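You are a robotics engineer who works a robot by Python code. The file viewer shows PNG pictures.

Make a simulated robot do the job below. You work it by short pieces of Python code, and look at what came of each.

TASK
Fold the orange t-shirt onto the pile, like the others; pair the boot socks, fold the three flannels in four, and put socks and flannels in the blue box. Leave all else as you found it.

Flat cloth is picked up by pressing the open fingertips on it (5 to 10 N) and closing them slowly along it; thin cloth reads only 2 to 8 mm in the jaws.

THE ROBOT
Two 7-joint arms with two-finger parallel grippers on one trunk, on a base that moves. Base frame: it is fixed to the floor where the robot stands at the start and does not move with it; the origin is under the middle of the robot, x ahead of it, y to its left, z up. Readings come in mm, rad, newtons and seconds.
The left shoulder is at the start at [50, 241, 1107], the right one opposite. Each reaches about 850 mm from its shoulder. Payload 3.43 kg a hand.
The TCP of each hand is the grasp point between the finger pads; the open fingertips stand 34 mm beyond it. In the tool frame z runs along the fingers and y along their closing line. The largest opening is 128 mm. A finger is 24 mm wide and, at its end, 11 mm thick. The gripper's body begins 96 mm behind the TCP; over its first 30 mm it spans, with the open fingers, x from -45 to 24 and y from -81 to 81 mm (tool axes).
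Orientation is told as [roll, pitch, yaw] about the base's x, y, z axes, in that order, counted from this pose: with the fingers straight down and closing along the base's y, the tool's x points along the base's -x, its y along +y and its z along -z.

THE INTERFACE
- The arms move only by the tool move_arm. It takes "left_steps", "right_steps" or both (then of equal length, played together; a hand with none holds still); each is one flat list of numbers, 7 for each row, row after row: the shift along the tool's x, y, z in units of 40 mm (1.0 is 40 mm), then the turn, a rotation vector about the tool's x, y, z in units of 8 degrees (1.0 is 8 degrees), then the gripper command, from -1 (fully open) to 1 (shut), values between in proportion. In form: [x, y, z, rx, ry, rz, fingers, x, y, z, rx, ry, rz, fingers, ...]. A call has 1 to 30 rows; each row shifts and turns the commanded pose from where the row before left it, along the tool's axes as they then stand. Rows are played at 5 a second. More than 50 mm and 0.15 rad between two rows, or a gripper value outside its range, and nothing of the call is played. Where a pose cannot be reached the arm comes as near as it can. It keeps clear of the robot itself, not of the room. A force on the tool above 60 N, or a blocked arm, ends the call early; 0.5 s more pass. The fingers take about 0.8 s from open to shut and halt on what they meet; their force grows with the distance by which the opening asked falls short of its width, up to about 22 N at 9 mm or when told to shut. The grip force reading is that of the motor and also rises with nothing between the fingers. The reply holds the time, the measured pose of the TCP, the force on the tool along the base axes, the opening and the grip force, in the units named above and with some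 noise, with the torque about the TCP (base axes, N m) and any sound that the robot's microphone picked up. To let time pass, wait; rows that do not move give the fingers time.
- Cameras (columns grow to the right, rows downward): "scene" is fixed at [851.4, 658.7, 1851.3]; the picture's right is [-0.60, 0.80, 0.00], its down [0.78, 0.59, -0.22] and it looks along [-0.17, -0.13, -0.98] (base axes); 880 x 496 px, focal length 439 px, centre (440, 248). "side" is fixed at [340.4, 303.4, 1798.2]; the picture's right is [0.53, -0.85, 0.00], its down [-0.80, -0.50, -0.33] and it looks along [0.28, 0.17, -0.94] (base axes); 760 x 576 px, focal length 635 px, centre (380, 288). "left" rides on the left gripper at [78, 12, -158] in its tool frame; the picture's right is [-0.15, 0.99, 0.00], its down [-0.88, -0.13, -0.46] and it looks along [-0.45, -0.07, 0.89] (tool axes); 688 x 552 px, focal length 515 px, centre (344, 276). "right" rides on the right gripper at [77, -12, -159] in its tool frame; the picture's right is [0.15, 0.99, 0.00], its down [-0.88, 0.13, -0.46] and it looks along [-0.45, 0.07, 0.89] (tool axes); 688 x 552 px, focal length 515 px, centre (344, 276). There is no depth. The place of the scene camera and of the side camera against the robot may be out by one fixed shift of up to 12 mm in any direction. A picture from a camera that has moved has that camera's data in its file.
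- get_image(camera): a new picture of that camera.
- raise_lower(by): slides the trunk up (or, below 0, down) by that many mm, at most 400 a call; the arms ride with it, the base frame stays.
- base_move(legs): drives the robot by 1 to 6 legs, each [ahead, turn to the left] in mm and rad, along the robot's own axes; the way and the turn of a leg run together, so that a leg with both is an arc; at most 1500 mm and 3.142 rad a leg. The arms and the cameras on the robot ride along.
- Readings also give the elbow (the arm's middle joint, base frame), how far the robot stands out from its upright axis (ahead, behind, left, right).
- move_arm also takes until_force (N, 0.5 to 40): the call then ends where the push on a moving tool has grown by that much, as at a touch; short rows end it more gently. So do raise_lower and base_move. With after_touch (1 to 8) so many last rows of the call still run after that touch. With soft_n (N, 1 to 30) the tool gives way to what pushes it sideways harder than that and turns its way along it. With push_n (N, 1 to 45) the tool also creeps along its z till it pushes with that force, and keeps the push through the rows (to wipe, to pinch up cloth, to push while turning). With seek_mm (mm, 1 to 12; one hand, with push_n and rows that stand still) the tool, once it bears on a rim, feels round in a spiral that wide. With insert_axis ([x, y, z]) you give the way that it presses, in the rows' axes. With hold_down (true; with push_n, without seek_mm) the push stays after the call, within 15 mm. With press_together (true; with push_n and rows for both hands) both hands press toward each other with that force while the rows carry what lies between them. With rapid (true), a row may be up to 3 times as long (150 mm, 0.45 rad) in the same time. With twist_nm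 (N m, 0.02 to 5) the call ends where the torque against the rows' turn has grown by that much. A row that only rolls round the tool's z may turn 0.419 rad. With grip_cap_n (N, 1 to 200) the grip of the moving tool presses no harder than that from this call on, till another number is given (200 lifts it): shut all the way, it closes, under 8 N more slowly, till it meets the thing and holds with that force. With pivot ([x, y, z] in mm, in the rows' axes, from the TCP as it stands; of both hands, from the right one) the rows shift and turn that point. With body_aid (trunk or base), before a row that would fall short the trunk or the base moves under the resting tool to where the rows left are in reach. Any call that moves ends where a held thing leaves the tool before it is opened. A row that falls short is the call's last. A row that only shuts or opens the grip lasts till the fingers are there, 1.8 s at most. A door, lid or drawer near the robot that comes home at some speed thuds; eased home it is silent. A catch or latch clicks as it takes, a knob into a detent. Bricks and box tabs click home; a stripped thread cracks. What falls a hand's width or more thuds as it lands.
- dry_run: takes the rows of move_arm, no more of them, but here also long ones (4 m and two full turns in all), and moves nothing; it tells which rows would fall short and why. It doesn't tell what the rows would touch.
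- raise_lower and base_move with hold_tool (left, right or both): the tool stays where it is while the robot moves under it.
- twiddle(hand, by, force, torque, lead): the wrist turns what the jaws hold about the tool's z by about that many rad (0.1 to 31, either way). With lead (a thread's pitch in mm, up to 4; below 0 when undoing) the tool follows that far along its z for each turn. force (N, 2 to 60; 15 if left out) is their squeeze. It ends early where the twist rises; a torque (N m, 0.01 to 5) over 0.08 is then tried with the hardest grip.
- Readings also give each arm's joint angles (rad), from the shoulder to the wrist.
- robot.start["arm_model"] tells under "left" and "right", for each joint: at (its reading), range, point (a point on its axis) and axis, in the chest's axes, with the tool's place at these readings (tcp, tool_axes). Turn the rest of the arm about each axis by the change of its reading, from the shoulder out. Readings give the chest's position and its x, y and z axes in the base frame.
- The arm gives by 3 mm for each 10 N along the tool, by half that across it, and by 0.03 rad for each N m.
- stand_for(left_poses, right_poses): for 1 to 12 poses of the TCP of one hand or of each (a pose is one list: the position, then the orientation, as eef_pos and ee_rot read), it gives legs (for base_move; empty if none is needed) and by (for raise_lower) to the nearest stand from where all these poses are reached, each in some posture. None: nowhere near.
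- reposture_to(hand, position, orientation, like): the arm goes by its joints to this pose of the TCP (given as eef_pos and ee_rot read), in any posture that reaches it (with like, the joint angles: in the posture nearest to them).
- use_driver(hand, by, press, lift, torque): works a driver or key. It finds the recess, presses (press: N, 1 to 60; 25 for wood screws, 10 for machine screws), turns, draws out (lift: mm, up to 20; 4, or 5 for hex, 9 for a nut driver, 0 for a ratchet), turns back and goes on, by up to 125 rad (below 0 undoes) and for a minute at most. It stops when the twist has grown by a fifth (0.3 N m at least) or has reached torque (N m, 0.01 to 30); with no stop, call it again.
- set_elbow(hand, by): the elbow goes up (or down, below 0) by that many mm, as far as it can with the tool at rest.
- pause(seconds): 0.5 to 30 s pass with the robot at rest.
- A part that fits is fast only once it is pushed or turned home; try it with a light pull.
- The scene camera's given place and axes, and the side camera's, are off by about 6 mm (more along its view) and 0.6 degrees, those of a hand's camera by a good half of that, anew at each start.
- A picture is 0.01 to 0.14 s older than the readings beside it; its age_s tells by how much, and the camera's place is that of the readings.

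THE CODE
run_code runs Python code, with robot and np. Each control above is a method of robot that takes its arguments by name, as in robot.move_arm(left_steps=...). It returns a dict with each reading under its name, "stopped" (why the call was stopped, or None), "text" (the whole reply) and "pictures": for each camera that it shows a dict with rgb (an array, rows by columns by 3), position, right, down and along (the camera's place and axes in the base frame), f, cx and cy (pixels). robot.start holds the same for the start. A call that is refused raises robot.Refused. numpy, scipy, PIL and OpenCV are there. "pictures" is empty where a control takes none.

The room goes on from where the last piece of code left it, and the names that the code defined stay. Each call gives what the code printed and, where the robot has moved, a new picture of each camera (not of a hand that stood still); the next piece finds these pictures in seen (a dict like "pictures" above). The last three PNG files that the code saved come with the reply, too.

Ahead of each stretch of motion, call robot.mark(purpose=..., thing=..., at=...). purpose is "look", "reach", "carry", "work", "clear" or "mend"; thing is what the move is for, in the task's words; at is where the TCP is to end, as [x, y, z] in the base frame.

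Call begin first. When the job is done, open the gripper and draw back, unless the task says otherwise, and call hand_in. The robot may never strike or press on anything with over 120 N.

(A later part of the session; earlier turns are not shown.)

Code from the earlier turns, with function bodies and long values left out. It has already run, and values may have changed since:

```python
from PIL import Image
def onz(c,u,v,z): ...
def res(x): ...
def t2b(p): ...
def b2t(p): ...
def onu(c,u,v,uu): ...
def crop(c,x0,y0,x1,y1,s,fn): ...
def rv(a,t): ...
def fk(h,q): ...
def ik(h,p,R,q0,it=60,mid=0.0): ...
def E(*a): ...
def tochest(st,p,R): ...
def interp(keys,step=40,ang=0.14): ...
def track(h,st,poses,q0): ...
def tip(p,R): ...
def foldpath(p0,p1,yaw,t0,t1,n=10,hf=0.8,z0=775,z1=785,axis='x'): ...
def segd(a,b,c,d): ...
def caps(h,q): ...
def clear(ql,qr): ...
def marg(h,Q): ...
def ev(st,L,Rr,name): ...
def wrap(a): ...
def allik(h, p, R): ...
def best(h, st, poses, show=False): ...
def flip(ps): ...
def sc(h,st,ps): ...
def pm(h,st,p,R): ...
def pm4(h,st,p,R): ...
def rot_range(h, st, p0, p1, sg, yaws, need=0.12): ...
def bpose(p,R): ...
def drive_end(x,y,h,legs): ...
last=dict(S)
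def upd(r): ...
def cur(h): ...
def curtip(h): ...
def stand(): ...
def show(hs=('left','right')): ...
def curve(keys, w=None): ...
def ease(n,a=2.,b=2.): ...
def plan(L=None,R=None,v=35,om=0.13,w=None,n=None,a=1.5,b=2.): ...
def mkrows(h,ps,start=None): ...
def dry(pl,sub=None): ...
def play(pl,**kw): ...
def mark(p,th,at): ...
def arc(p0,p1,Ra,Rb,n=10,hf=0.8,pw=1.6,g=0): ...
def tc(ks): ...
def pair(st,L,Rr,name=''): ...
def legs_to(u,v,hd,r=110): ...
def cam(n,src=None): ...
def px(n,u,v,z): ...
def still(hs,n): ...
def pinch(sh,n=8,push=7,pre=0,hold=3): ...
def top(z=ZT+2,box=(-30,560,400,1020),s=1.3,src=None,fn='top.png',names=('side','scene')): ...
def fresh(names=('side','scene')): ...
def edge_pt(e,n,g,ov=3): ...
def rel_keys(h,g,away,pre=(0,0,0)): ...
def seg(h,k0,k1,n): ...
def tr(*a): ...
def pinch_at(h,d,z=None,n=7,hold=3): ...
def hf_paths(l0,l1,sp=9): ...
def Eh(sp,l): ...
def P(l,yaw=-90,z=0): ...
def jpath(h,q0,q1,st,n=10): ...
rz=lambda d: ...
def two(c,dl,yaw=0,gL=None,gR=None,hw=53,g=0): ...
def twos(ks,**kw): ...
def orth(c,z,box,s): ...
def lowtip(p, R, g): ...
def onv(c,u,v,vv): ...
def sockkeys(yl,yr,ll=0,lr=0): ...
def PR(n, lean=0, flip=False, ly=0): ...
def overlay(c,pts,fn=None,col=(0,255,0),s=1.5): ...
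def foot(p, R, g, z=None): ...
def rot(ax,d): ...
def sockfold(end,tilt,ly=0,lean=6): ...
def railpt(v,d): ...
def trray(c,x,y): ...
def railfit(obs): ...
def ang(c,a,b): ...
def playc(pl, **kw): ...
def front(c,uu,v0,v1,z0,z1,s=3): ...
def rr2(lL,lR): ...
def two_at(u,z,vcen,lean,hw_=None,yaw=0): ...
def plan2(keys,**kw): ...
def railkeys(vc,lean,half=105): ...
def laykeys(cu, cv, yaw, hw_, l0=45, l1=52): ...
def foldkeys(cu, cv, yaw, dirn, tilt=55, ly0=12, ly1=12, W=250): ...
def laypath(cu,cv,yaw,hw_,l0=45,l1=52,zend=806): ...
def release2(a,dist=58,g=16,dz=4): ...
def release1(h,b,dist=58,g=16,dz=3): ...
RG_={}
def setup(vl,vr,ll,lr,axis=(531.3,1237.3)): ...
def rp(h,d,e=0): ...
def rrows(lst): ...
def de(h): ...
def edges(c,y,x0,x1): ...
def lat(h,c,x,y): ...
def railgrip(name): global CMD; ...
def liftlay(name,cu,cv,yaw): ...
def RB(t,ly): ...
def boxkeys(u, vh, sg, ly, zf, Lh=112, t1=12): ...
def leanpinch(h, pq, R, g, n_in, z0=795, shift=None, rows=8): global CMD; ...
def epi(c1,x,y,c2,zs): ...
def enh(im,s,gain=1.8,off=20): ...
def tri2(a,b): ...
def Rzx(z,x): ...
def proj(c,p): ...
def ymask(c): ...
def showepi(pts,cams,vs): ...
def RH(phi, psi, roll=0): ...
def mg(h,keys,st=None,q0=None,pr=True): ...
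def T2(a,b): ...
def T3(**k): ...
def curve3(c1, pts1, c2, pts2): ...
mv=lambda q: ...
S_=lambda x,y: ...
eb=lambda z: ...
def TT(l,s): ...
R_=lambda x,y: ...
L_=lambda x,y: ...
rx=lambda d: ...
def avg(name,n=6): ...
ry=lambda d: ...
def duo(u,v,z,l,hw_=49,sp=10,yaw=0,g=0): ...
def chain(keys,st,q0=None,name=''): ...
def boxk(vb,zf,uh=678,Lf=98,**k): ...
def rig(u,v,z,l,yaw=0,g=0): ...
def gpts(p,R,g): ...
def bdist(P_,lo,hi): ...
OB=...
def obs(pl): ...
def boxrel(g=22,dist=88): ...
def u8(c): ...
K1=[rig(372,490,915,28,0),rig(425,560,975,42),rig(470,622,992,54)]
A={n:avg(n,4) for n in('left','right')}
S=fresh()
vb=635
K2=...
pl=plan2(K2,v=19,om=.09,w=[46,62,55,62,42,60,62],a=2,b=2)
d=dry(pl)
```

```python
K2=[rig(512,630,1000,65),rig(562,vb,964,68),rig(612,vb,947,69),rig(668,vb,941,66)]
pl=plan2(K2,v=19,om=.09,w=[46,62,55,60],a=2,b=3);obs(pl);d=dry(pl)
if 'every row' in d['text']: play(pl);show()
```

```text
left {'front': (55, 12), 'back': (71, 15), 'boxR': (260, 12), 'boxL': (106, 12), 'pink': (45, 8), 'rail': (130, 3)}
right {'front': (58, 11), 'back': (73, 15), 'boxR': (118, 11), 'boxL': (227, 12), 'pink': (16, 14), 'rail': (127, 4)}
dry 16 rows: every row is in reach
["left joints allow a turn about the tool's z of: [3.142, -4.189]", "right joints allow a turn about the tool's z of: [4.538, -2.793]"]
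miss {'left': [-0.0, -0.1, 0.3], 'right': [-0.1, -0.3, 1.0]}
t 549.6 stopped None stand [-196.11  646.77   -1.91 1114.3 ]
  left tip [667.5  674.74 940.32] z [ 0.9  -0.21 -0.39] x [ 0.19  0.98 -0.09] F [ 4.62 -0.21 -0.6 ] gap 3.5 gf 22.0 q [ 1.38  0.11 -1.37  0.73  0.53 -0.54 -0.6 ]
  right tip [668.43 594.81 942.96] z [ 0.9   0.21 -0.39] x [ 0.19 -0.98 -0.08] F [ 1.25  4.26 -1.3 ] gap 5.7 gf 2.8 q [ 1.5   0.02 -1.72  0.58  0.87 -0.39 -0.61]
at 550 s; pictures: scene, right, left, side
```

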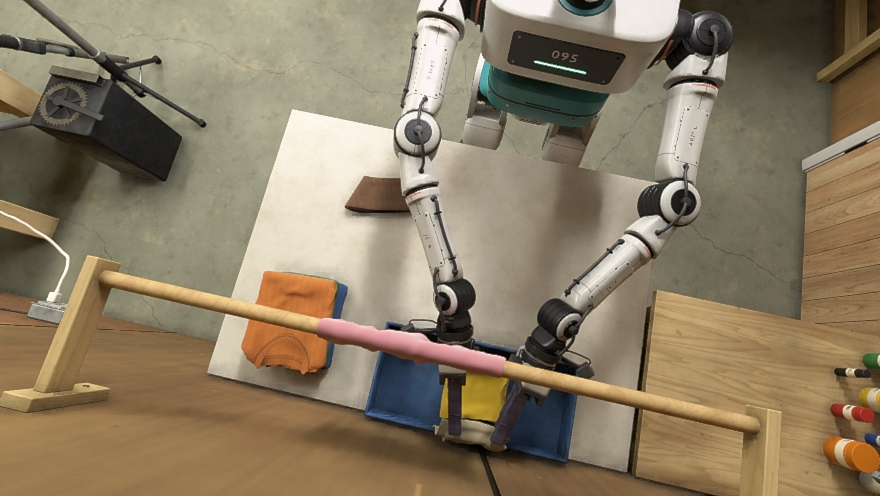

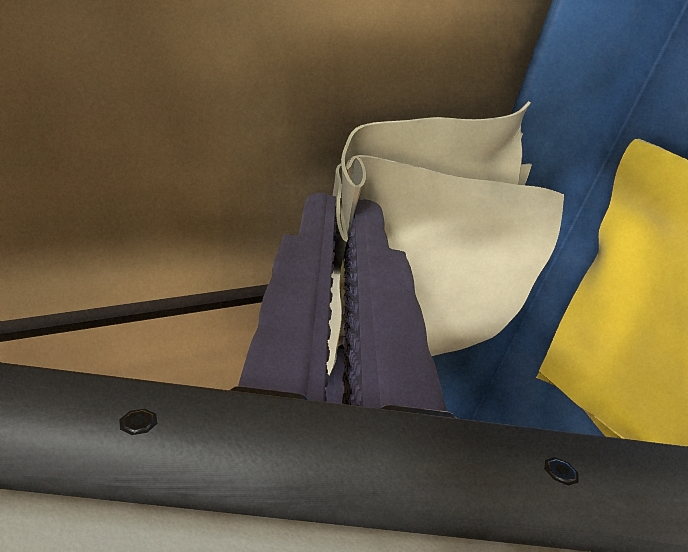

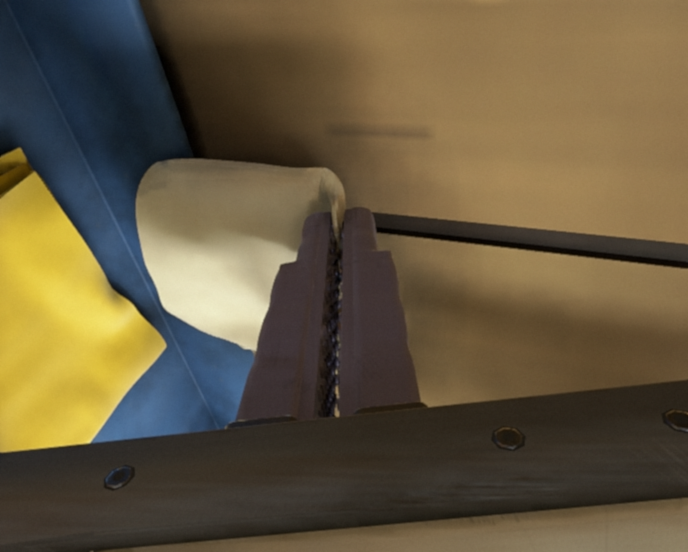

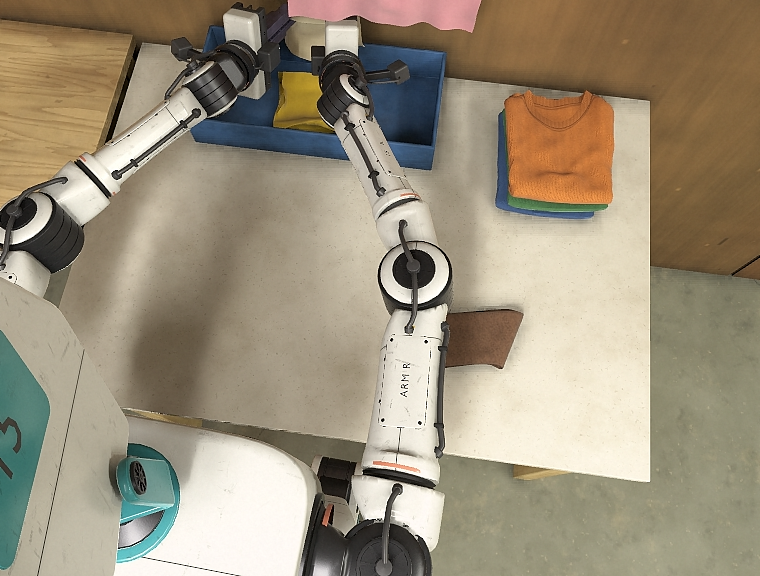

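```python
A={n:seen[n] for n in('left','right','side','scene')}
print('bottom corner',end=' ');T3(left=(166,313),right=(563,195))
print('hem');o=curve3(A['right'],[(563,195),(556,255),(525,310),(490,341)],A['left'],[(166,313),(150,280),(137,225),(140,180),(160,160),(200,158)])
print([onu(A['right'],*q,688).round() for q in((529,102),(531,165))],[onu(A['left'],*q,688).round() for q in((160,160),(137,200))])
```

```text
bottom corner [675.6 596.1 814.5] [4.3, 4.3]
hem
[721.4 626.1 764.3] [0.0, 0.0]
[656.5 615.1 831.6] [0.4, 0.4]
[652.4 647.2 838.8] [0.0, 0.0]
[662.7 680.8 840.7] [0.0, 0.0]
[array([688., 551., 853.]), array([688., 583., 837.])] [array([688., 690., 838.]), array([688., 665., 811.])]
at 550 s; pictures: none, as the robot has not moved
```

```python
K2=[rig(664,vb,920,61),rig(642,vb,895,55),rig(606,vb,866,47),rig(568,vb,840,38)]
pl=plan2(K2,v=15,om=.08,w=[26,35,47,48],a=1.5,b=2);obs(pl);d=dry(pl)
if 'every row' in d['text']: play(pl);show()
```

```text
left {'front': (16, 12), 'back': (53, 2), 'boxR': (257, 4), 'boxL': (81, 8), 'pink': (50, 0), 'rail': (140, 0)}
right {'front': (18, 12), 'back': (53, 3), 'boxR': (94, 8), 'boxL': (223, 6), 'pink': (17, 0), 'rail': (137, 0)}
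dry 13 rows: every row is in reach
["left joints allow a turn about the tool's z of: [2.269, -4.363]", "right joints allow a turn about the tool's z of: [4.014, -2.094]"]
miss {'left': [-1.0, 0.6, 0.7], 'right': [-0.0, -0.2, 0.1]}
t 553.5 stopped None stand [-196.11  646.77   -1.91 1115.3 ]
  left tip [566.08 675.51 840.  ] z [ 0.6  -0.21 -0.77] x [ 0.14  0.98 -0.16] F [ 3.14 -1.3   0.6 ] gap 3.5 gf 21.2 q [ 1.36  0.2  -1.37  0.93  1.   -0.94 -0.81]
  right tip [568.88 594.94 840.74] z [ 0.6   0.21 -0.77] x [ 0.13 -0.98 -0.16] F [ 3.14  3.09 -1.1 ] gap 5.7 gf 2.2 q [ 1.49  0.13 -1.66  0.81  1.3  -0.8  -0.88]
at 554 s; pictures: scene, right, left, side
```

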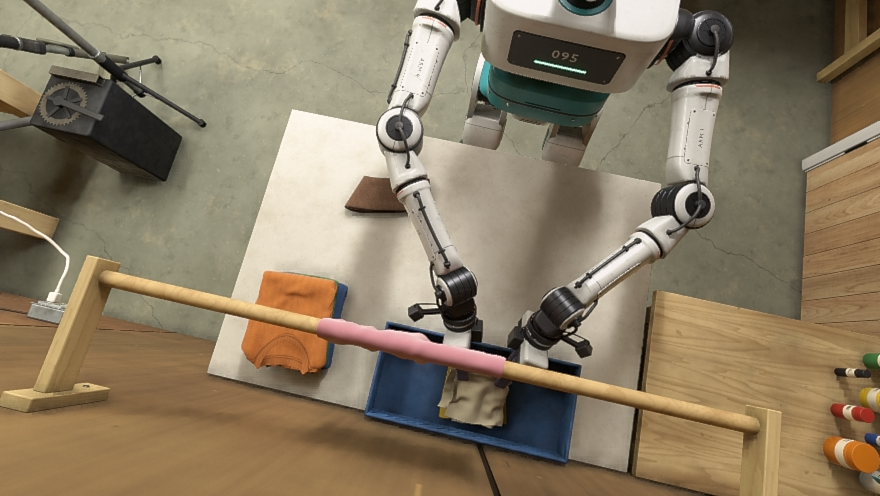

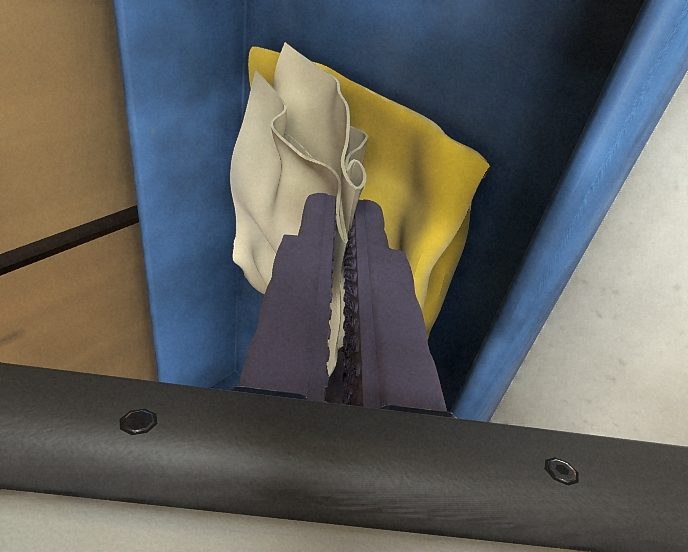

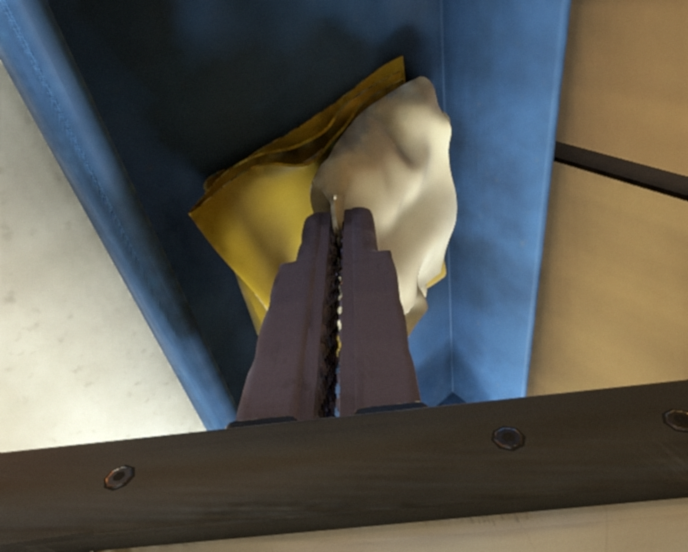

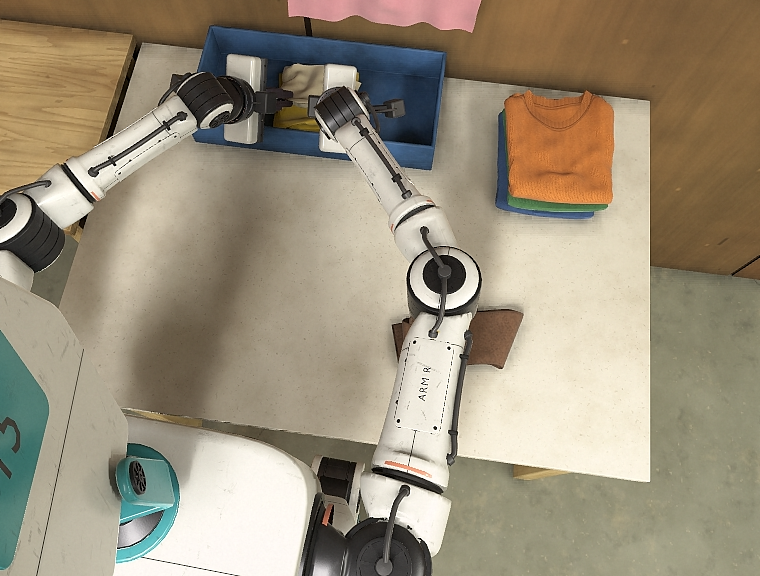

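```python
A={n:avg(n,6) for n in('left','right','scene','side')}
Image.fromarray(enh(A['right']['rgb'][30:310,215:435],4.2,1.5,25)).save('r.png')
Image.fromarray(enh(A['left']['rgb'][50:350,270:480],3.8,1.5,25)).save('l.png')
Image.fromarray(np.hstack([enh(A['side']['rgb'][50:140,260:360],8,1.5,10),enh(A['scene']['rgb'][355:445,420:520],8,1.6,10)])).save('s.png')
```

```text
at 554 s; pictures: r.png, l.png, s.png
```

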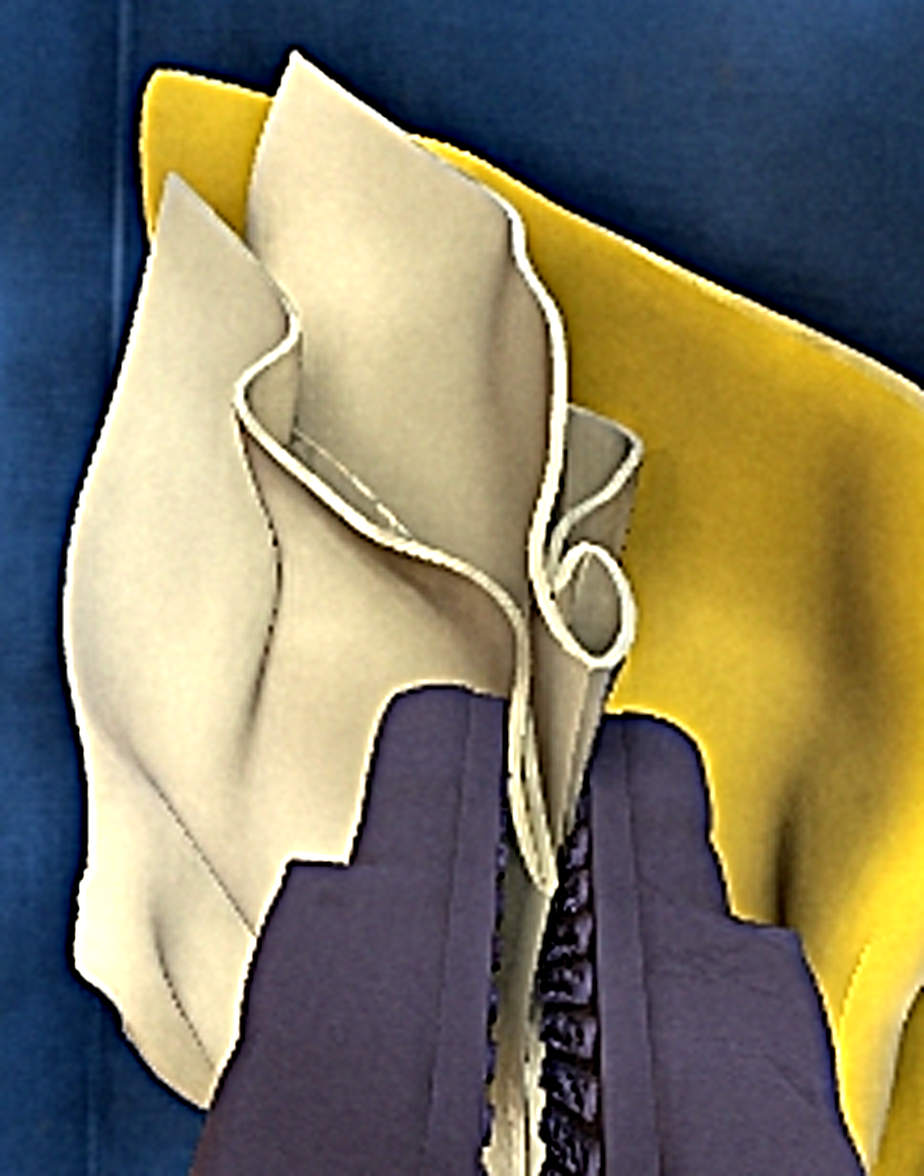

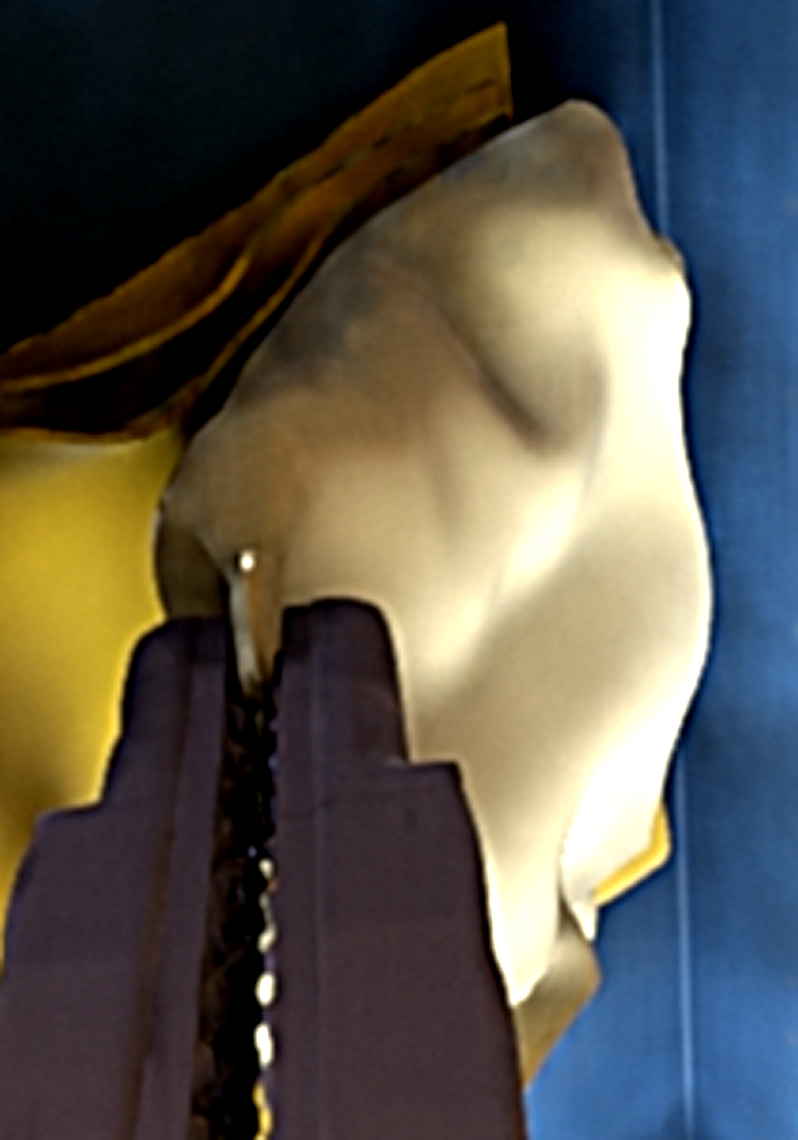

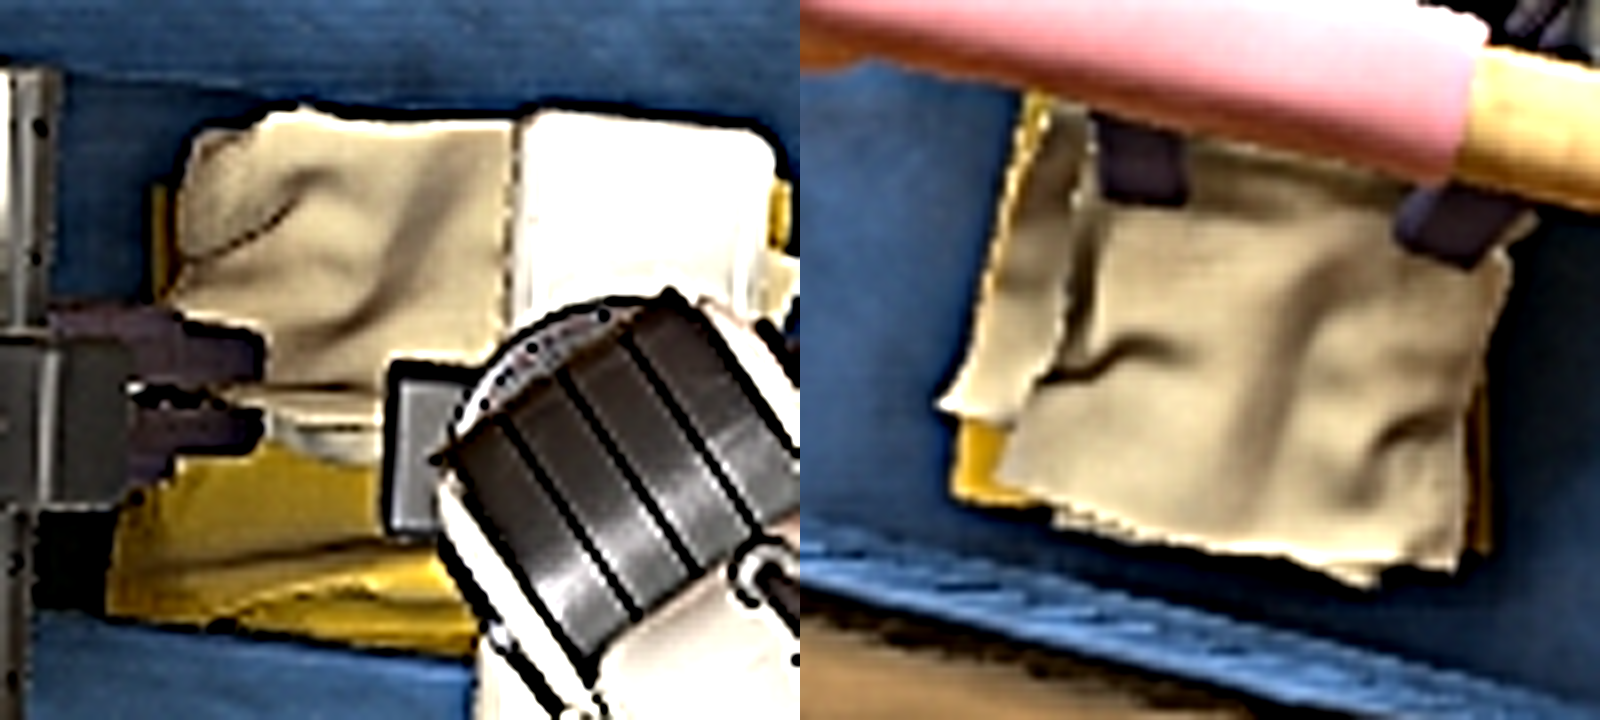

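```python
K2=[rig(554,vb,837,32),rig(540,vb,838,26)]
pl=plan2(K2,v=8,om=.06,a=1.5,b=1.5);obs(pl);d=dry(pl)
if 'every row' in d['text']: play(pl);show()
A={n:avg(n,6) for n in('left','right','scene','side')}
Image.fromarray(np.hstack([enh(A['right']['rgb'][30:330,180:450],3.2,1.5,25),enh(A['left']['rgb'][50:350,260:530],3.2,1.5,25)])).save('r.png')
Image.fromarray(np.hstack([enh(A['side']['rgb'][50:140,260:360],8,1.5,10),enh(A['scene']['rgb'][355:445,420:520],8,1.6,10)])).save('s.png')
```

```text
left {'front': (3, 4), 'back': (111, 0), 'boxR': (257, 1), 'boxL': (87, 0), 'pink': (74, 3), 'rail': (126, 4)}
right {'front': (6, 4), 'back': (109, 0), 'boxR': (97, 0), 'boxL': (223, 0), 'pink': (30, 4), 'rail': (124, 4)}
dry 5 rows: every row is in reach
["left joints allow a turn about the tool's z of: [2.094, -4.014]", "right joints allow a turn about the tool's z of: [4.014, -1.92]"]
miss {'left': [-0.1, 0.6, -0.2], 'right': [-0.5, 0.3, -0.4]}
t 555.1 stopped None stand [-196.11  646.77   -1.91 1115.3 ]
  left tip [538.87 675.44 837.37] z [ 0.43 -0.21 -0.88] x [ 0.09  0.98 -0.19] F [ 2.52 -0.25 -1.3 ] gap 3.5 gf 22.1 q [ 1.4   0.14 -1.31  0.78  1.18 -1.12 -0.95]
  right tip [540.52 595.42 838.06] z [ 0.43  0.2  -0.88] x [ 0.09 -0.98 -0.18] F [ 0.43  3.64 -0.7 ] gap 5.7 gf 2.2 q [ 1.5   0.04 -1.57  0.63  1.47 -1.02 -1.05]
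at 555 s; pictures: scene, right, left, side, r.png, s.png
```

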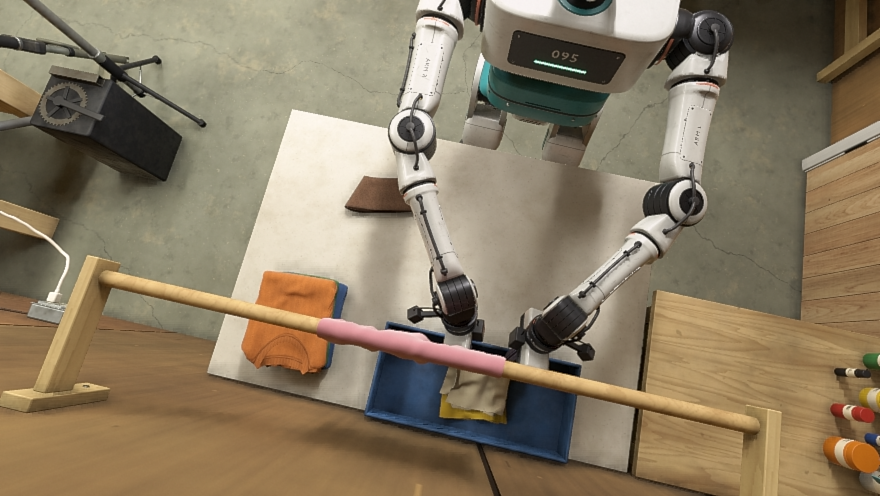

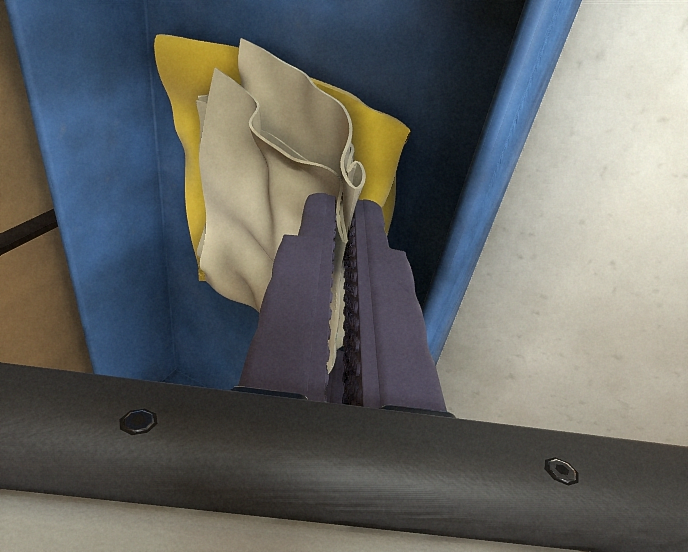

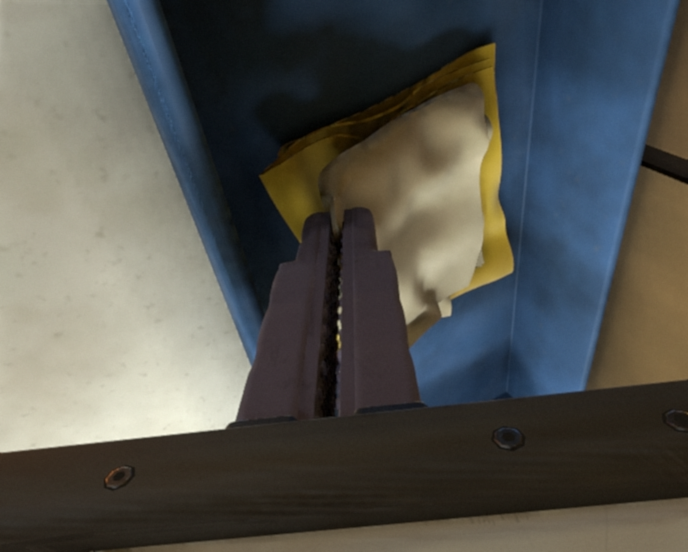

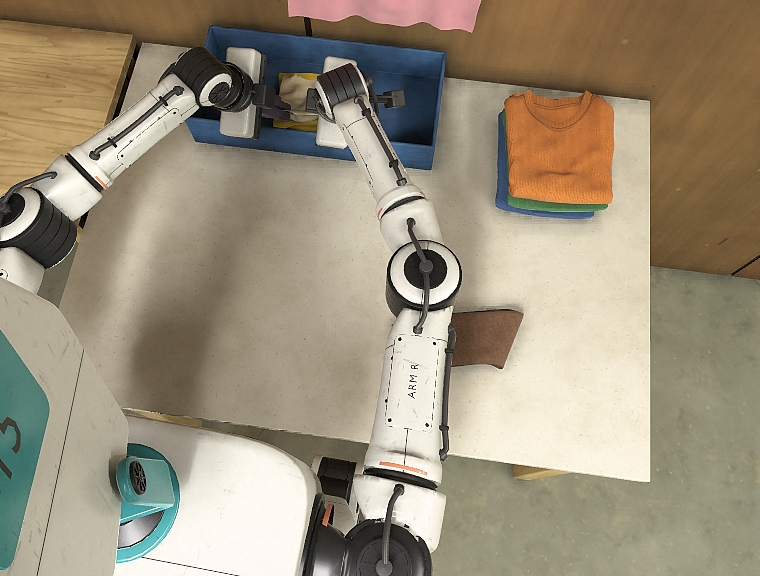

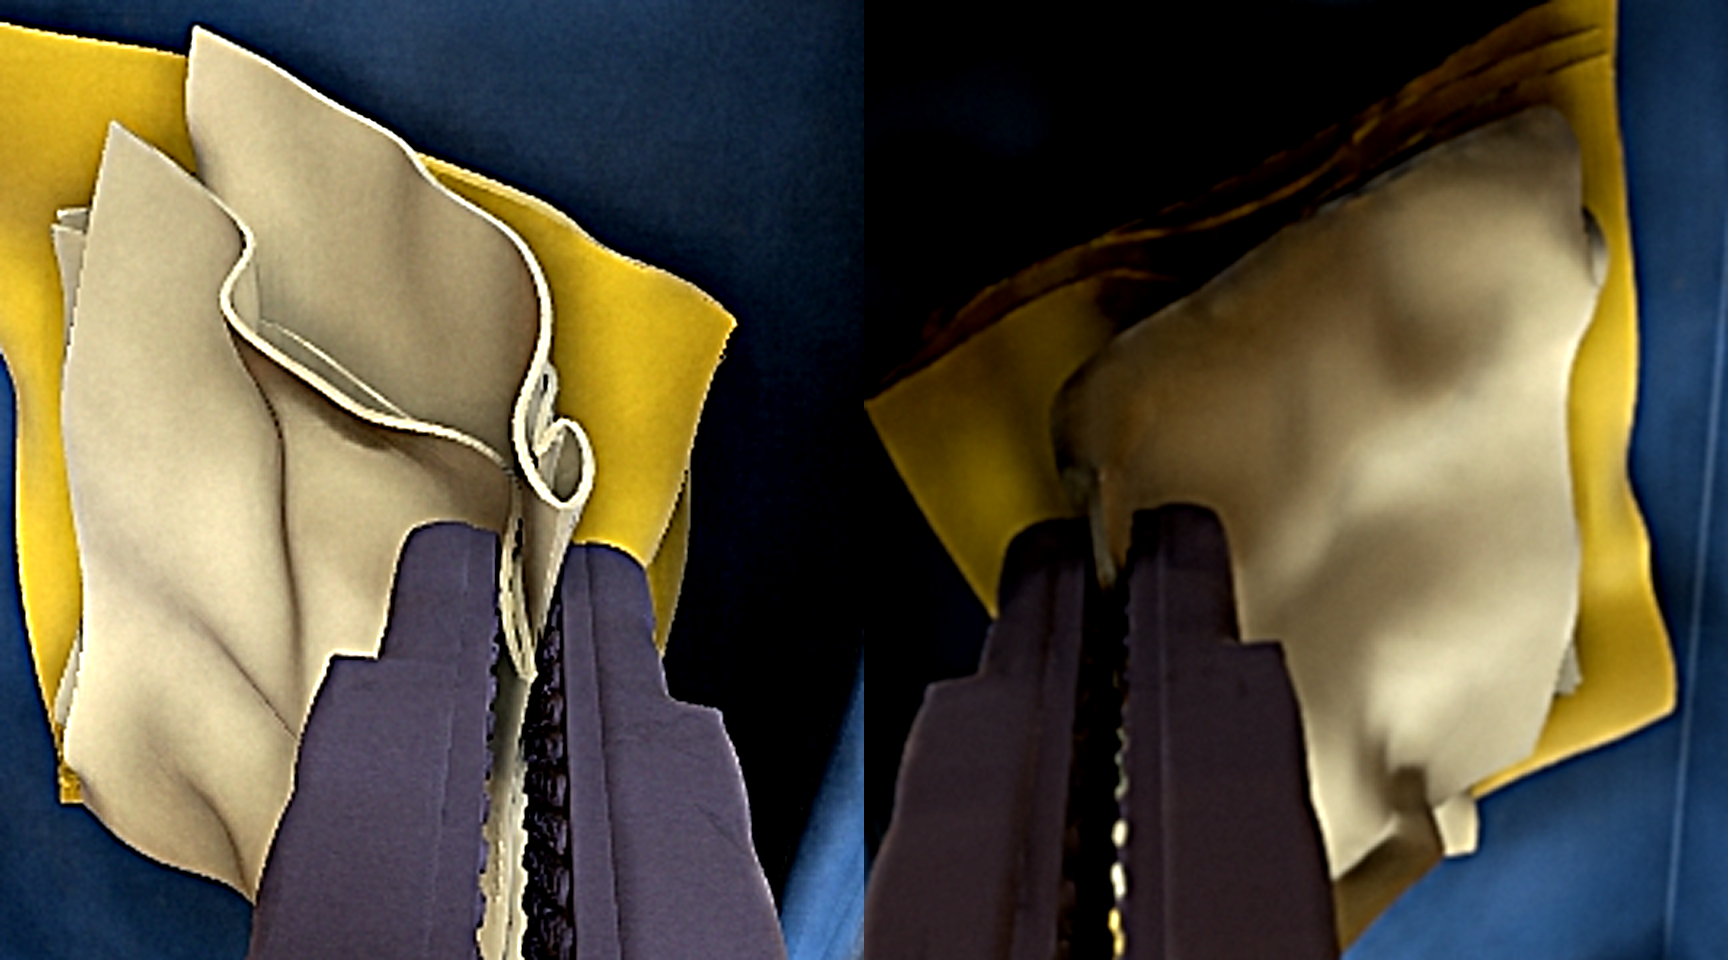

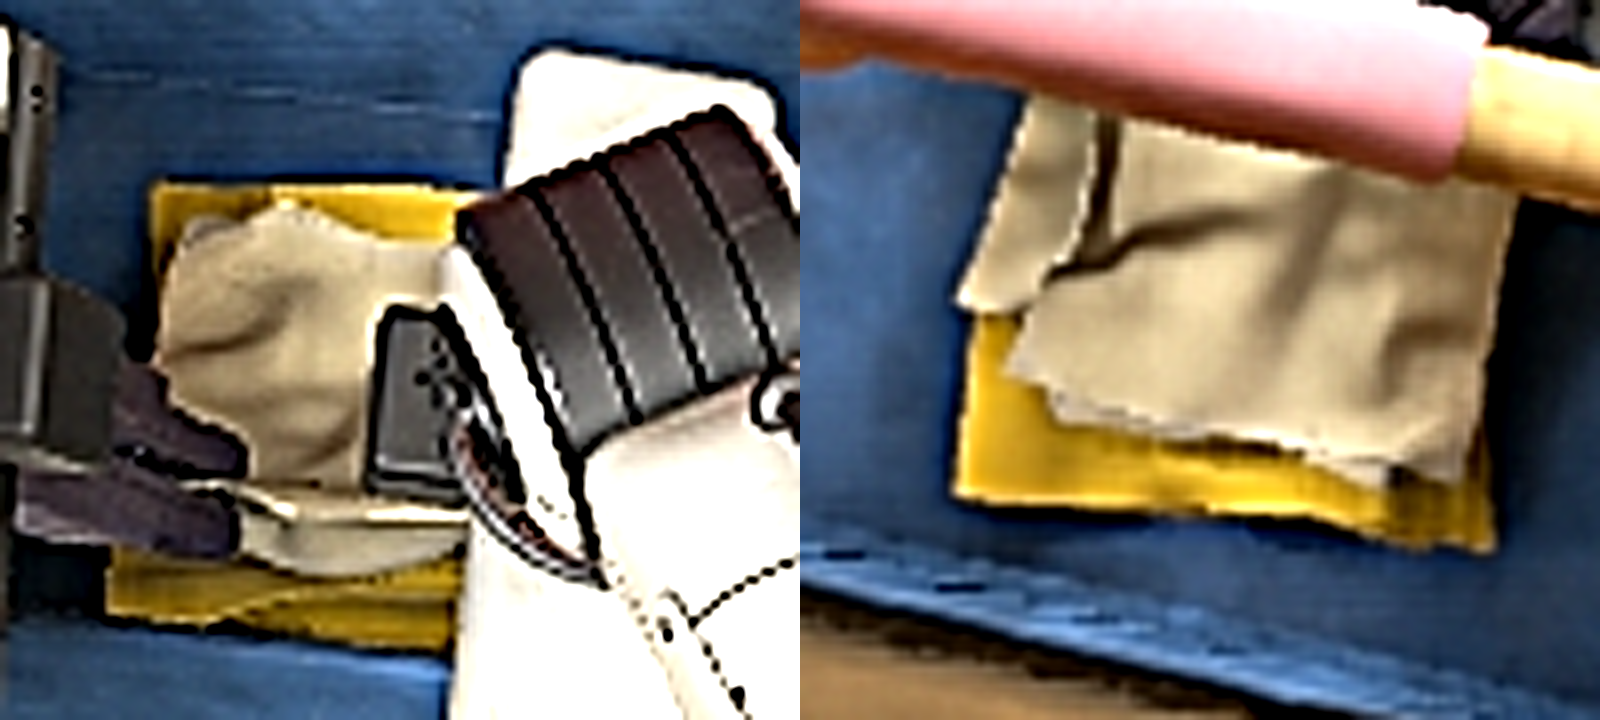

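```python
def boxrel(g=22,dist=88,e=8):
    pl={};zz=(curtip('left')[1][:,2]+curtip('right')[1][:,2]);zz/=np.linalg.norm(zz);yy=np.array([-zz[2],0,zz[0]])
    for h in('left','right'):
        p,R=curtip(h)
        pl[h]=[(p+yy*e*.7,R,g*.5),(p+yy*e,R,g),(p+yy*e,R,g)]+[(p+yy*e-zz*d,R,g) for d in(3,9,18,29,42,57,dist-15,dist-4,dist)]
    return pl
pl=boxrel(20,76,9);obs(pl)
mark('clear','cream flannel',tip(*pl['left'][-1][:2])[0]);play(pl);show()
A={n:avg(n,6) for n in('left','right','scene','side')}
Image.fromarray(np.hstack([enh(A['right']['rgb'][0:330,150:460],3,1.4,20),enh(A['left']['rgb'][0:330,230:540],3,1.4,20)])).save('r.png')
```

```text
left {'front': (6, 1), 'back': (122, 1), 'boxR': (258, 0), 'boxL': (104, 0), 'pink': (45, 11), 'rail': (93, 10)}
right {'front': (8, 1), 'back': (120, 1), 'boxR': (115, 0), 'boxL': (223, 0), 'pink': (0, 8), 'rail': (91, 10)}
["left joints allow a turn about the tool's z of: [2.094, -4.363]", "right joints allow a turn about the tool's z of: [3.84, -2.094]"]
miss {'left': [0.4, 0.3, 0.0], 'right': [0.6, -1.0, 0.4]}
t 558.0 stopped None stand [-196.11  646.77   -1.91 1114.2 ]
  left tip [514.09 676.14 909.67] z [ 0.43 -0.21 -0.88] x [ 0.09  0.98 -0.19] F [3.02 0.62 0.9 ] gap 19.5 gf 0.1 q [ 1.5   0.23 -1.3   1.    1.22 -1.27 -0.83]
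  right tip [515.96 594.82 910.67] z [ 0.43  0.2  -0.88] x [ 0.09 -0.98 -0.18] F [ 2.45  1.31 -1.  ] gap 19.7 gf 0.1 q [ 1.64  0.16 -1.59  0.89  1.5  -1.13 -0.9 ]
at 558 s; pictures: scene, right, left, side, r.png
```

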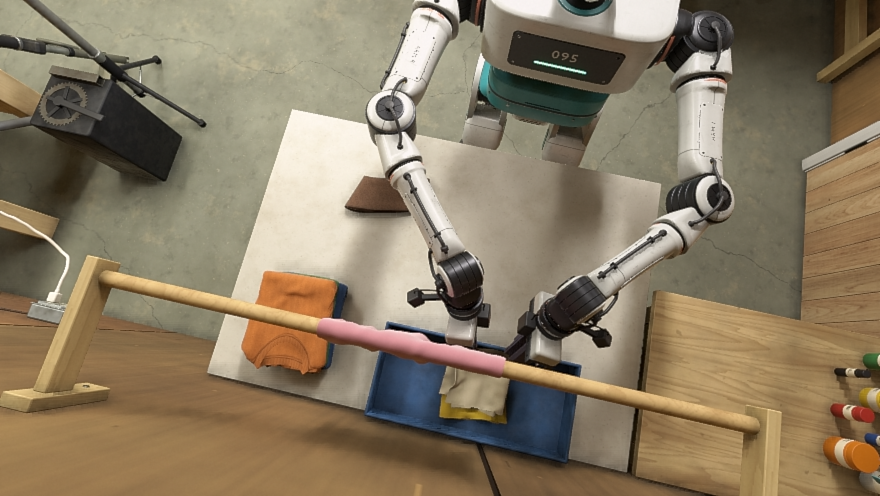

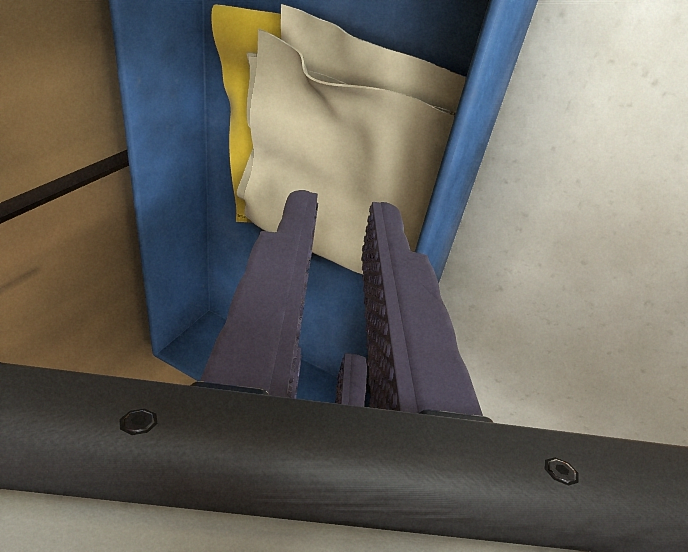

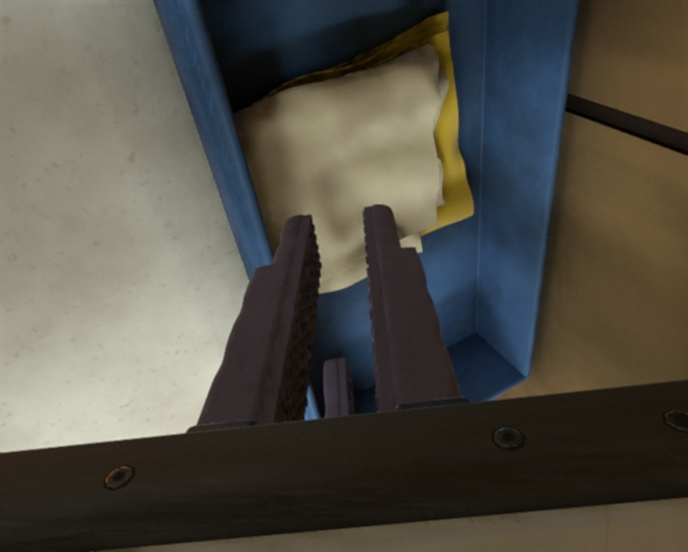

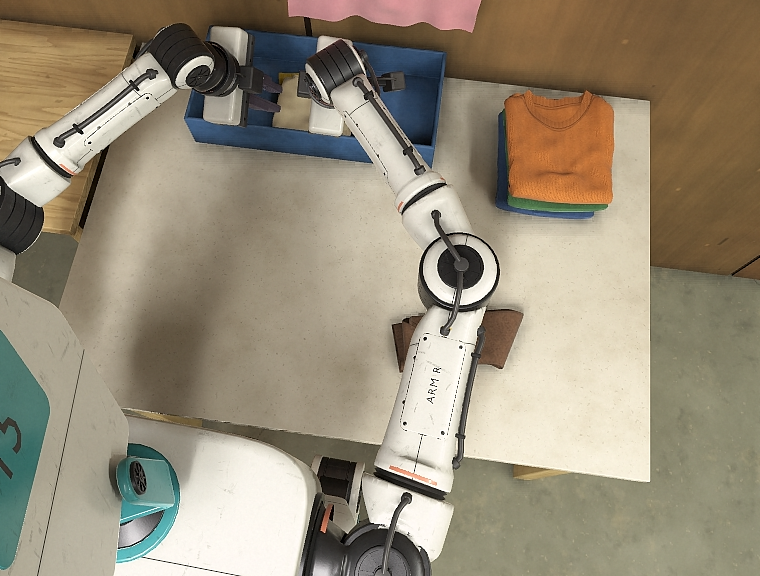

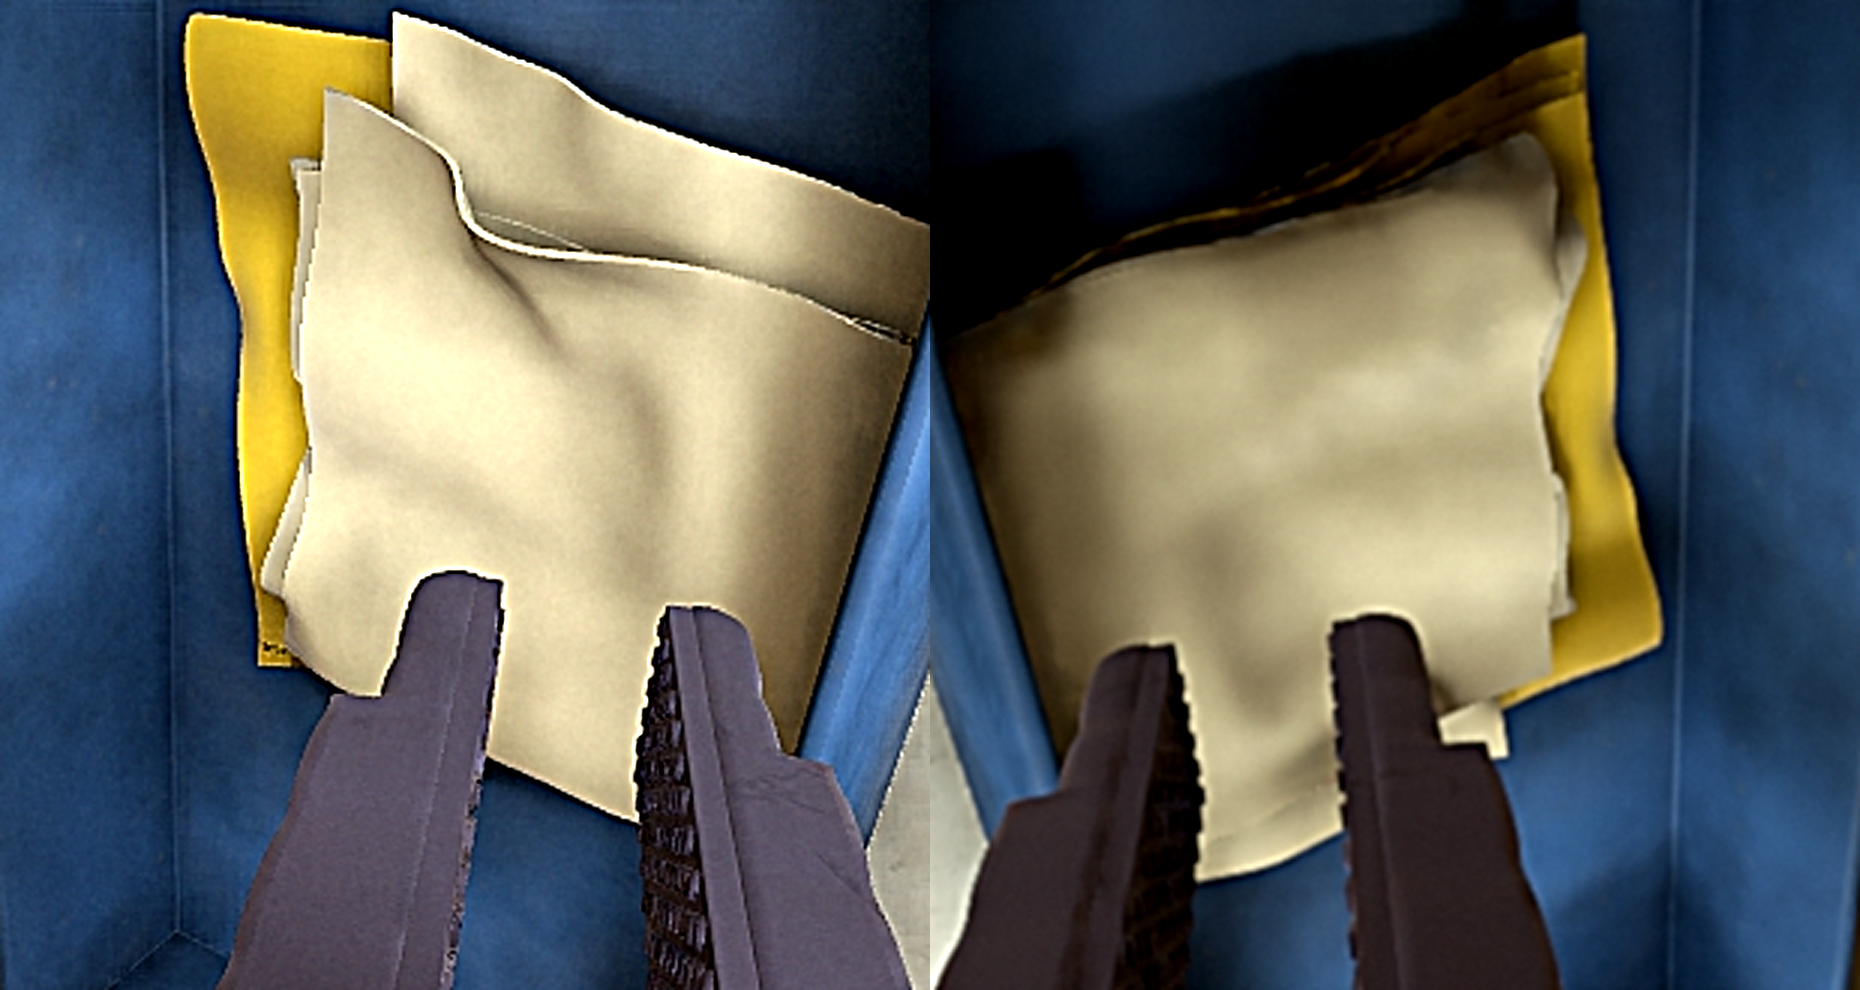

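```python
cs=cam('scene',A);print('fold ends',[b2t(onz(cs,*q,1249)).round() for q in((320,325),(505,364))])
cs=cam('side',A)
Image.fromarray(enh(A['side']['rgb'][0:60,270:500],6,1.2,10)).save('s.png')
st=(*stand()[:3],1222)
for ll,lr in((58,33),(52,33),(52,30)):
    setup(590,390,ll,lr)
    ks=[[(np.array([420,RG_[h]['c'][1],1240.]),RG_[h]['R']) for h in('left','right')]]+[[(rp(h,d),RG_[h]['R']) for h in('left','right')] for d in(-50,12)]
    chain(ks,st,q0={h:last[h+'_joint angles'] for h in('left','right')},name=f'{ll},{lr}')
```

```text
fold ends [array([ 530.,  361., 1249.]), array([ 527.,  615., 1249.])]
58,33 left m 0.35 j2@4/5 q4min 0.95 err 0.0 | right m 0.52 j6@3/6 q4min 0.63 err 0.0 clear 120
52,33 left m 0.28 j2@4/5 q4min 0.78 err 0.1 | right m 0.52 j6@3/6 q4min 0.63 err 0.0 clear 114
52,30 left m 0.28 j2@4/5 q4min 0.78 err 0.1 | right m 0.37 j4@5/6 q4min 0.41 err 0.1 clear 112
at 558 s; pictures: s.png
```

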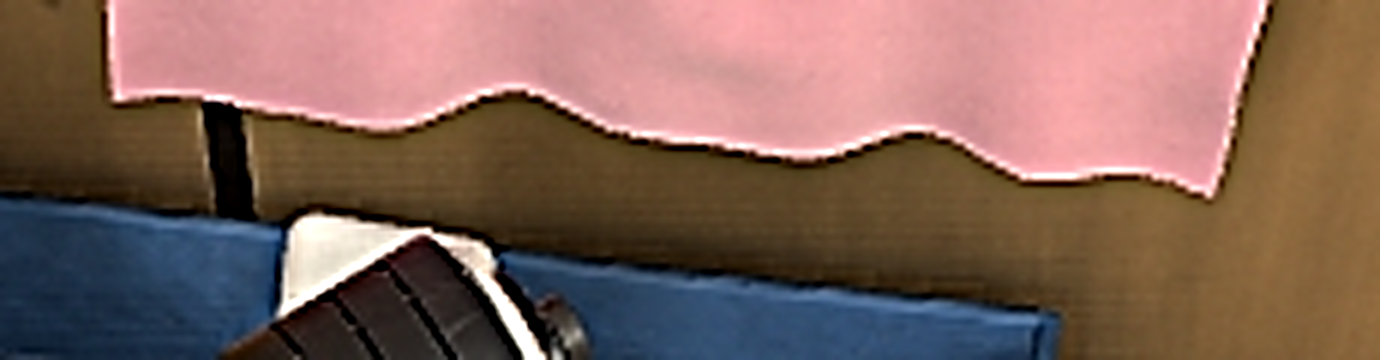

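```python
setup(592,389,54,33)
def gate(pl,mn=5,ign=()):
    m={}
    for h,ps in pl.items():
        for n,b in OB.items():
            if n not in ign: m[h+' '+n]=min(round(bdist(gpts(p,R,max(g,9)),*b)) for p,R,g in ps)
    k=min(m,key=m.get);st=stand();Q={h:track(h,st,tc(pl[h]),last[h+'_joint angles'])[0] if h in pl else [np.array(last[h+'_joint angles'])]*len(next(iter(pl.values()))) for h in('left','right')}
    cl=min(clear(a,b) for a,b in zip(Q['left'],Q['right']));print('nearest',k,m[k],'arms',round(cl));d=dry(pl)
    return m[k]>=mn and cl>30 and 'every row' in d['text']
pL,RL=curtip('left');pR,RR=curtip('right')
kL=[(np.array([440,668,935.]),ry(-6)@RL,30),(np.array([405,625,1030.]),P(45,-90),45),(np.array([425,592,1180.]),RG_['left']['R'],52)]
kR=[(np.array([440,572,930.]),ry(-3)@RR,30),(np.array([405,470,1030.]),P(32,90),45),(np.array([440,389,1200.]),RG_['right']['R'],52)]
pl=plan(L=kL,R=kR,v=36,w=[80,125,170],a=2,b=3)
print([round(bdist(gpts(*k),*OB['pink'])) for k in pl['right']])
if gate(pl,ign=('pink',)):
    mark('reach','pink flannel',tip(rp('left',12),RG_['left']['R'])[0]);play(pl);show()
    r=upd(robot.raise_lower(by=1222-stand()[3]));show()
```

```text
[5, 12, 34, 48, 55, 65, 76, 83, 73, 66, 56, 51, 45, 37, 29, 23, 21]
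nearest left front 41 arms 36
dry 17 rows: every row is in reach
["left joints allow a turn about the tool's z of: [2.793, -3.84]", "right joints allow a turn about the tool's z of: [4.014, -1.92]"]
miss {'left': [0.9, -0.2, 0.9], 'right': [-0.4, 0.1, -0.8]}
t 561.8 stopped None stand [-196.11  646.77   -1.91 1115.3 ]
  left tip [ 425.89  591.81 1180.92] z [ 0.81 -0.   -0.59] x [0. 1. 0.] F [ 2.95  0.21 -2.4 ] gap 50.4 gf 0.0 q [ 1.93  0.03 -1.28  1.33  0.94 -1.68 -0.36]
  right tip [ 439.58  389.08 1199.19] z [ 0.54  0.   -0.84] x [ 0. -1.  0.] F [ 1.66  2.   -2.3 ] gap 51.7 gf 0.1 q [ 2.15  0.54 -1.52  1.1   1.57 -1.61 -1.04]
t 563.6 stopped None stand [-196.11  646.77   -1.91 1221.7 ]
  left tip [ 426.18  592.28 1285.92] z [ 0.81 -0.   -0.59] x [0. 1. 0.] F [ 3.66  1.32 -0.9 ] gap 50.4 gf 0.0 q [ 1.94  0.03 -1.3   1.33  0.95 -1.67 -0.36]
  right tip [ 439.91  388.18 1304.75] z [ 0.54 -0.   -0.84] x [ 0. -1.  0.] F [ 1.08  0.94 -1.  ] gap 51.7 gf 0.1 q [ 2.16  0.54 -1.54  1.1   1.58 -1.61 -1.04]
at 564 s; pictures: scene, right, left, side
```

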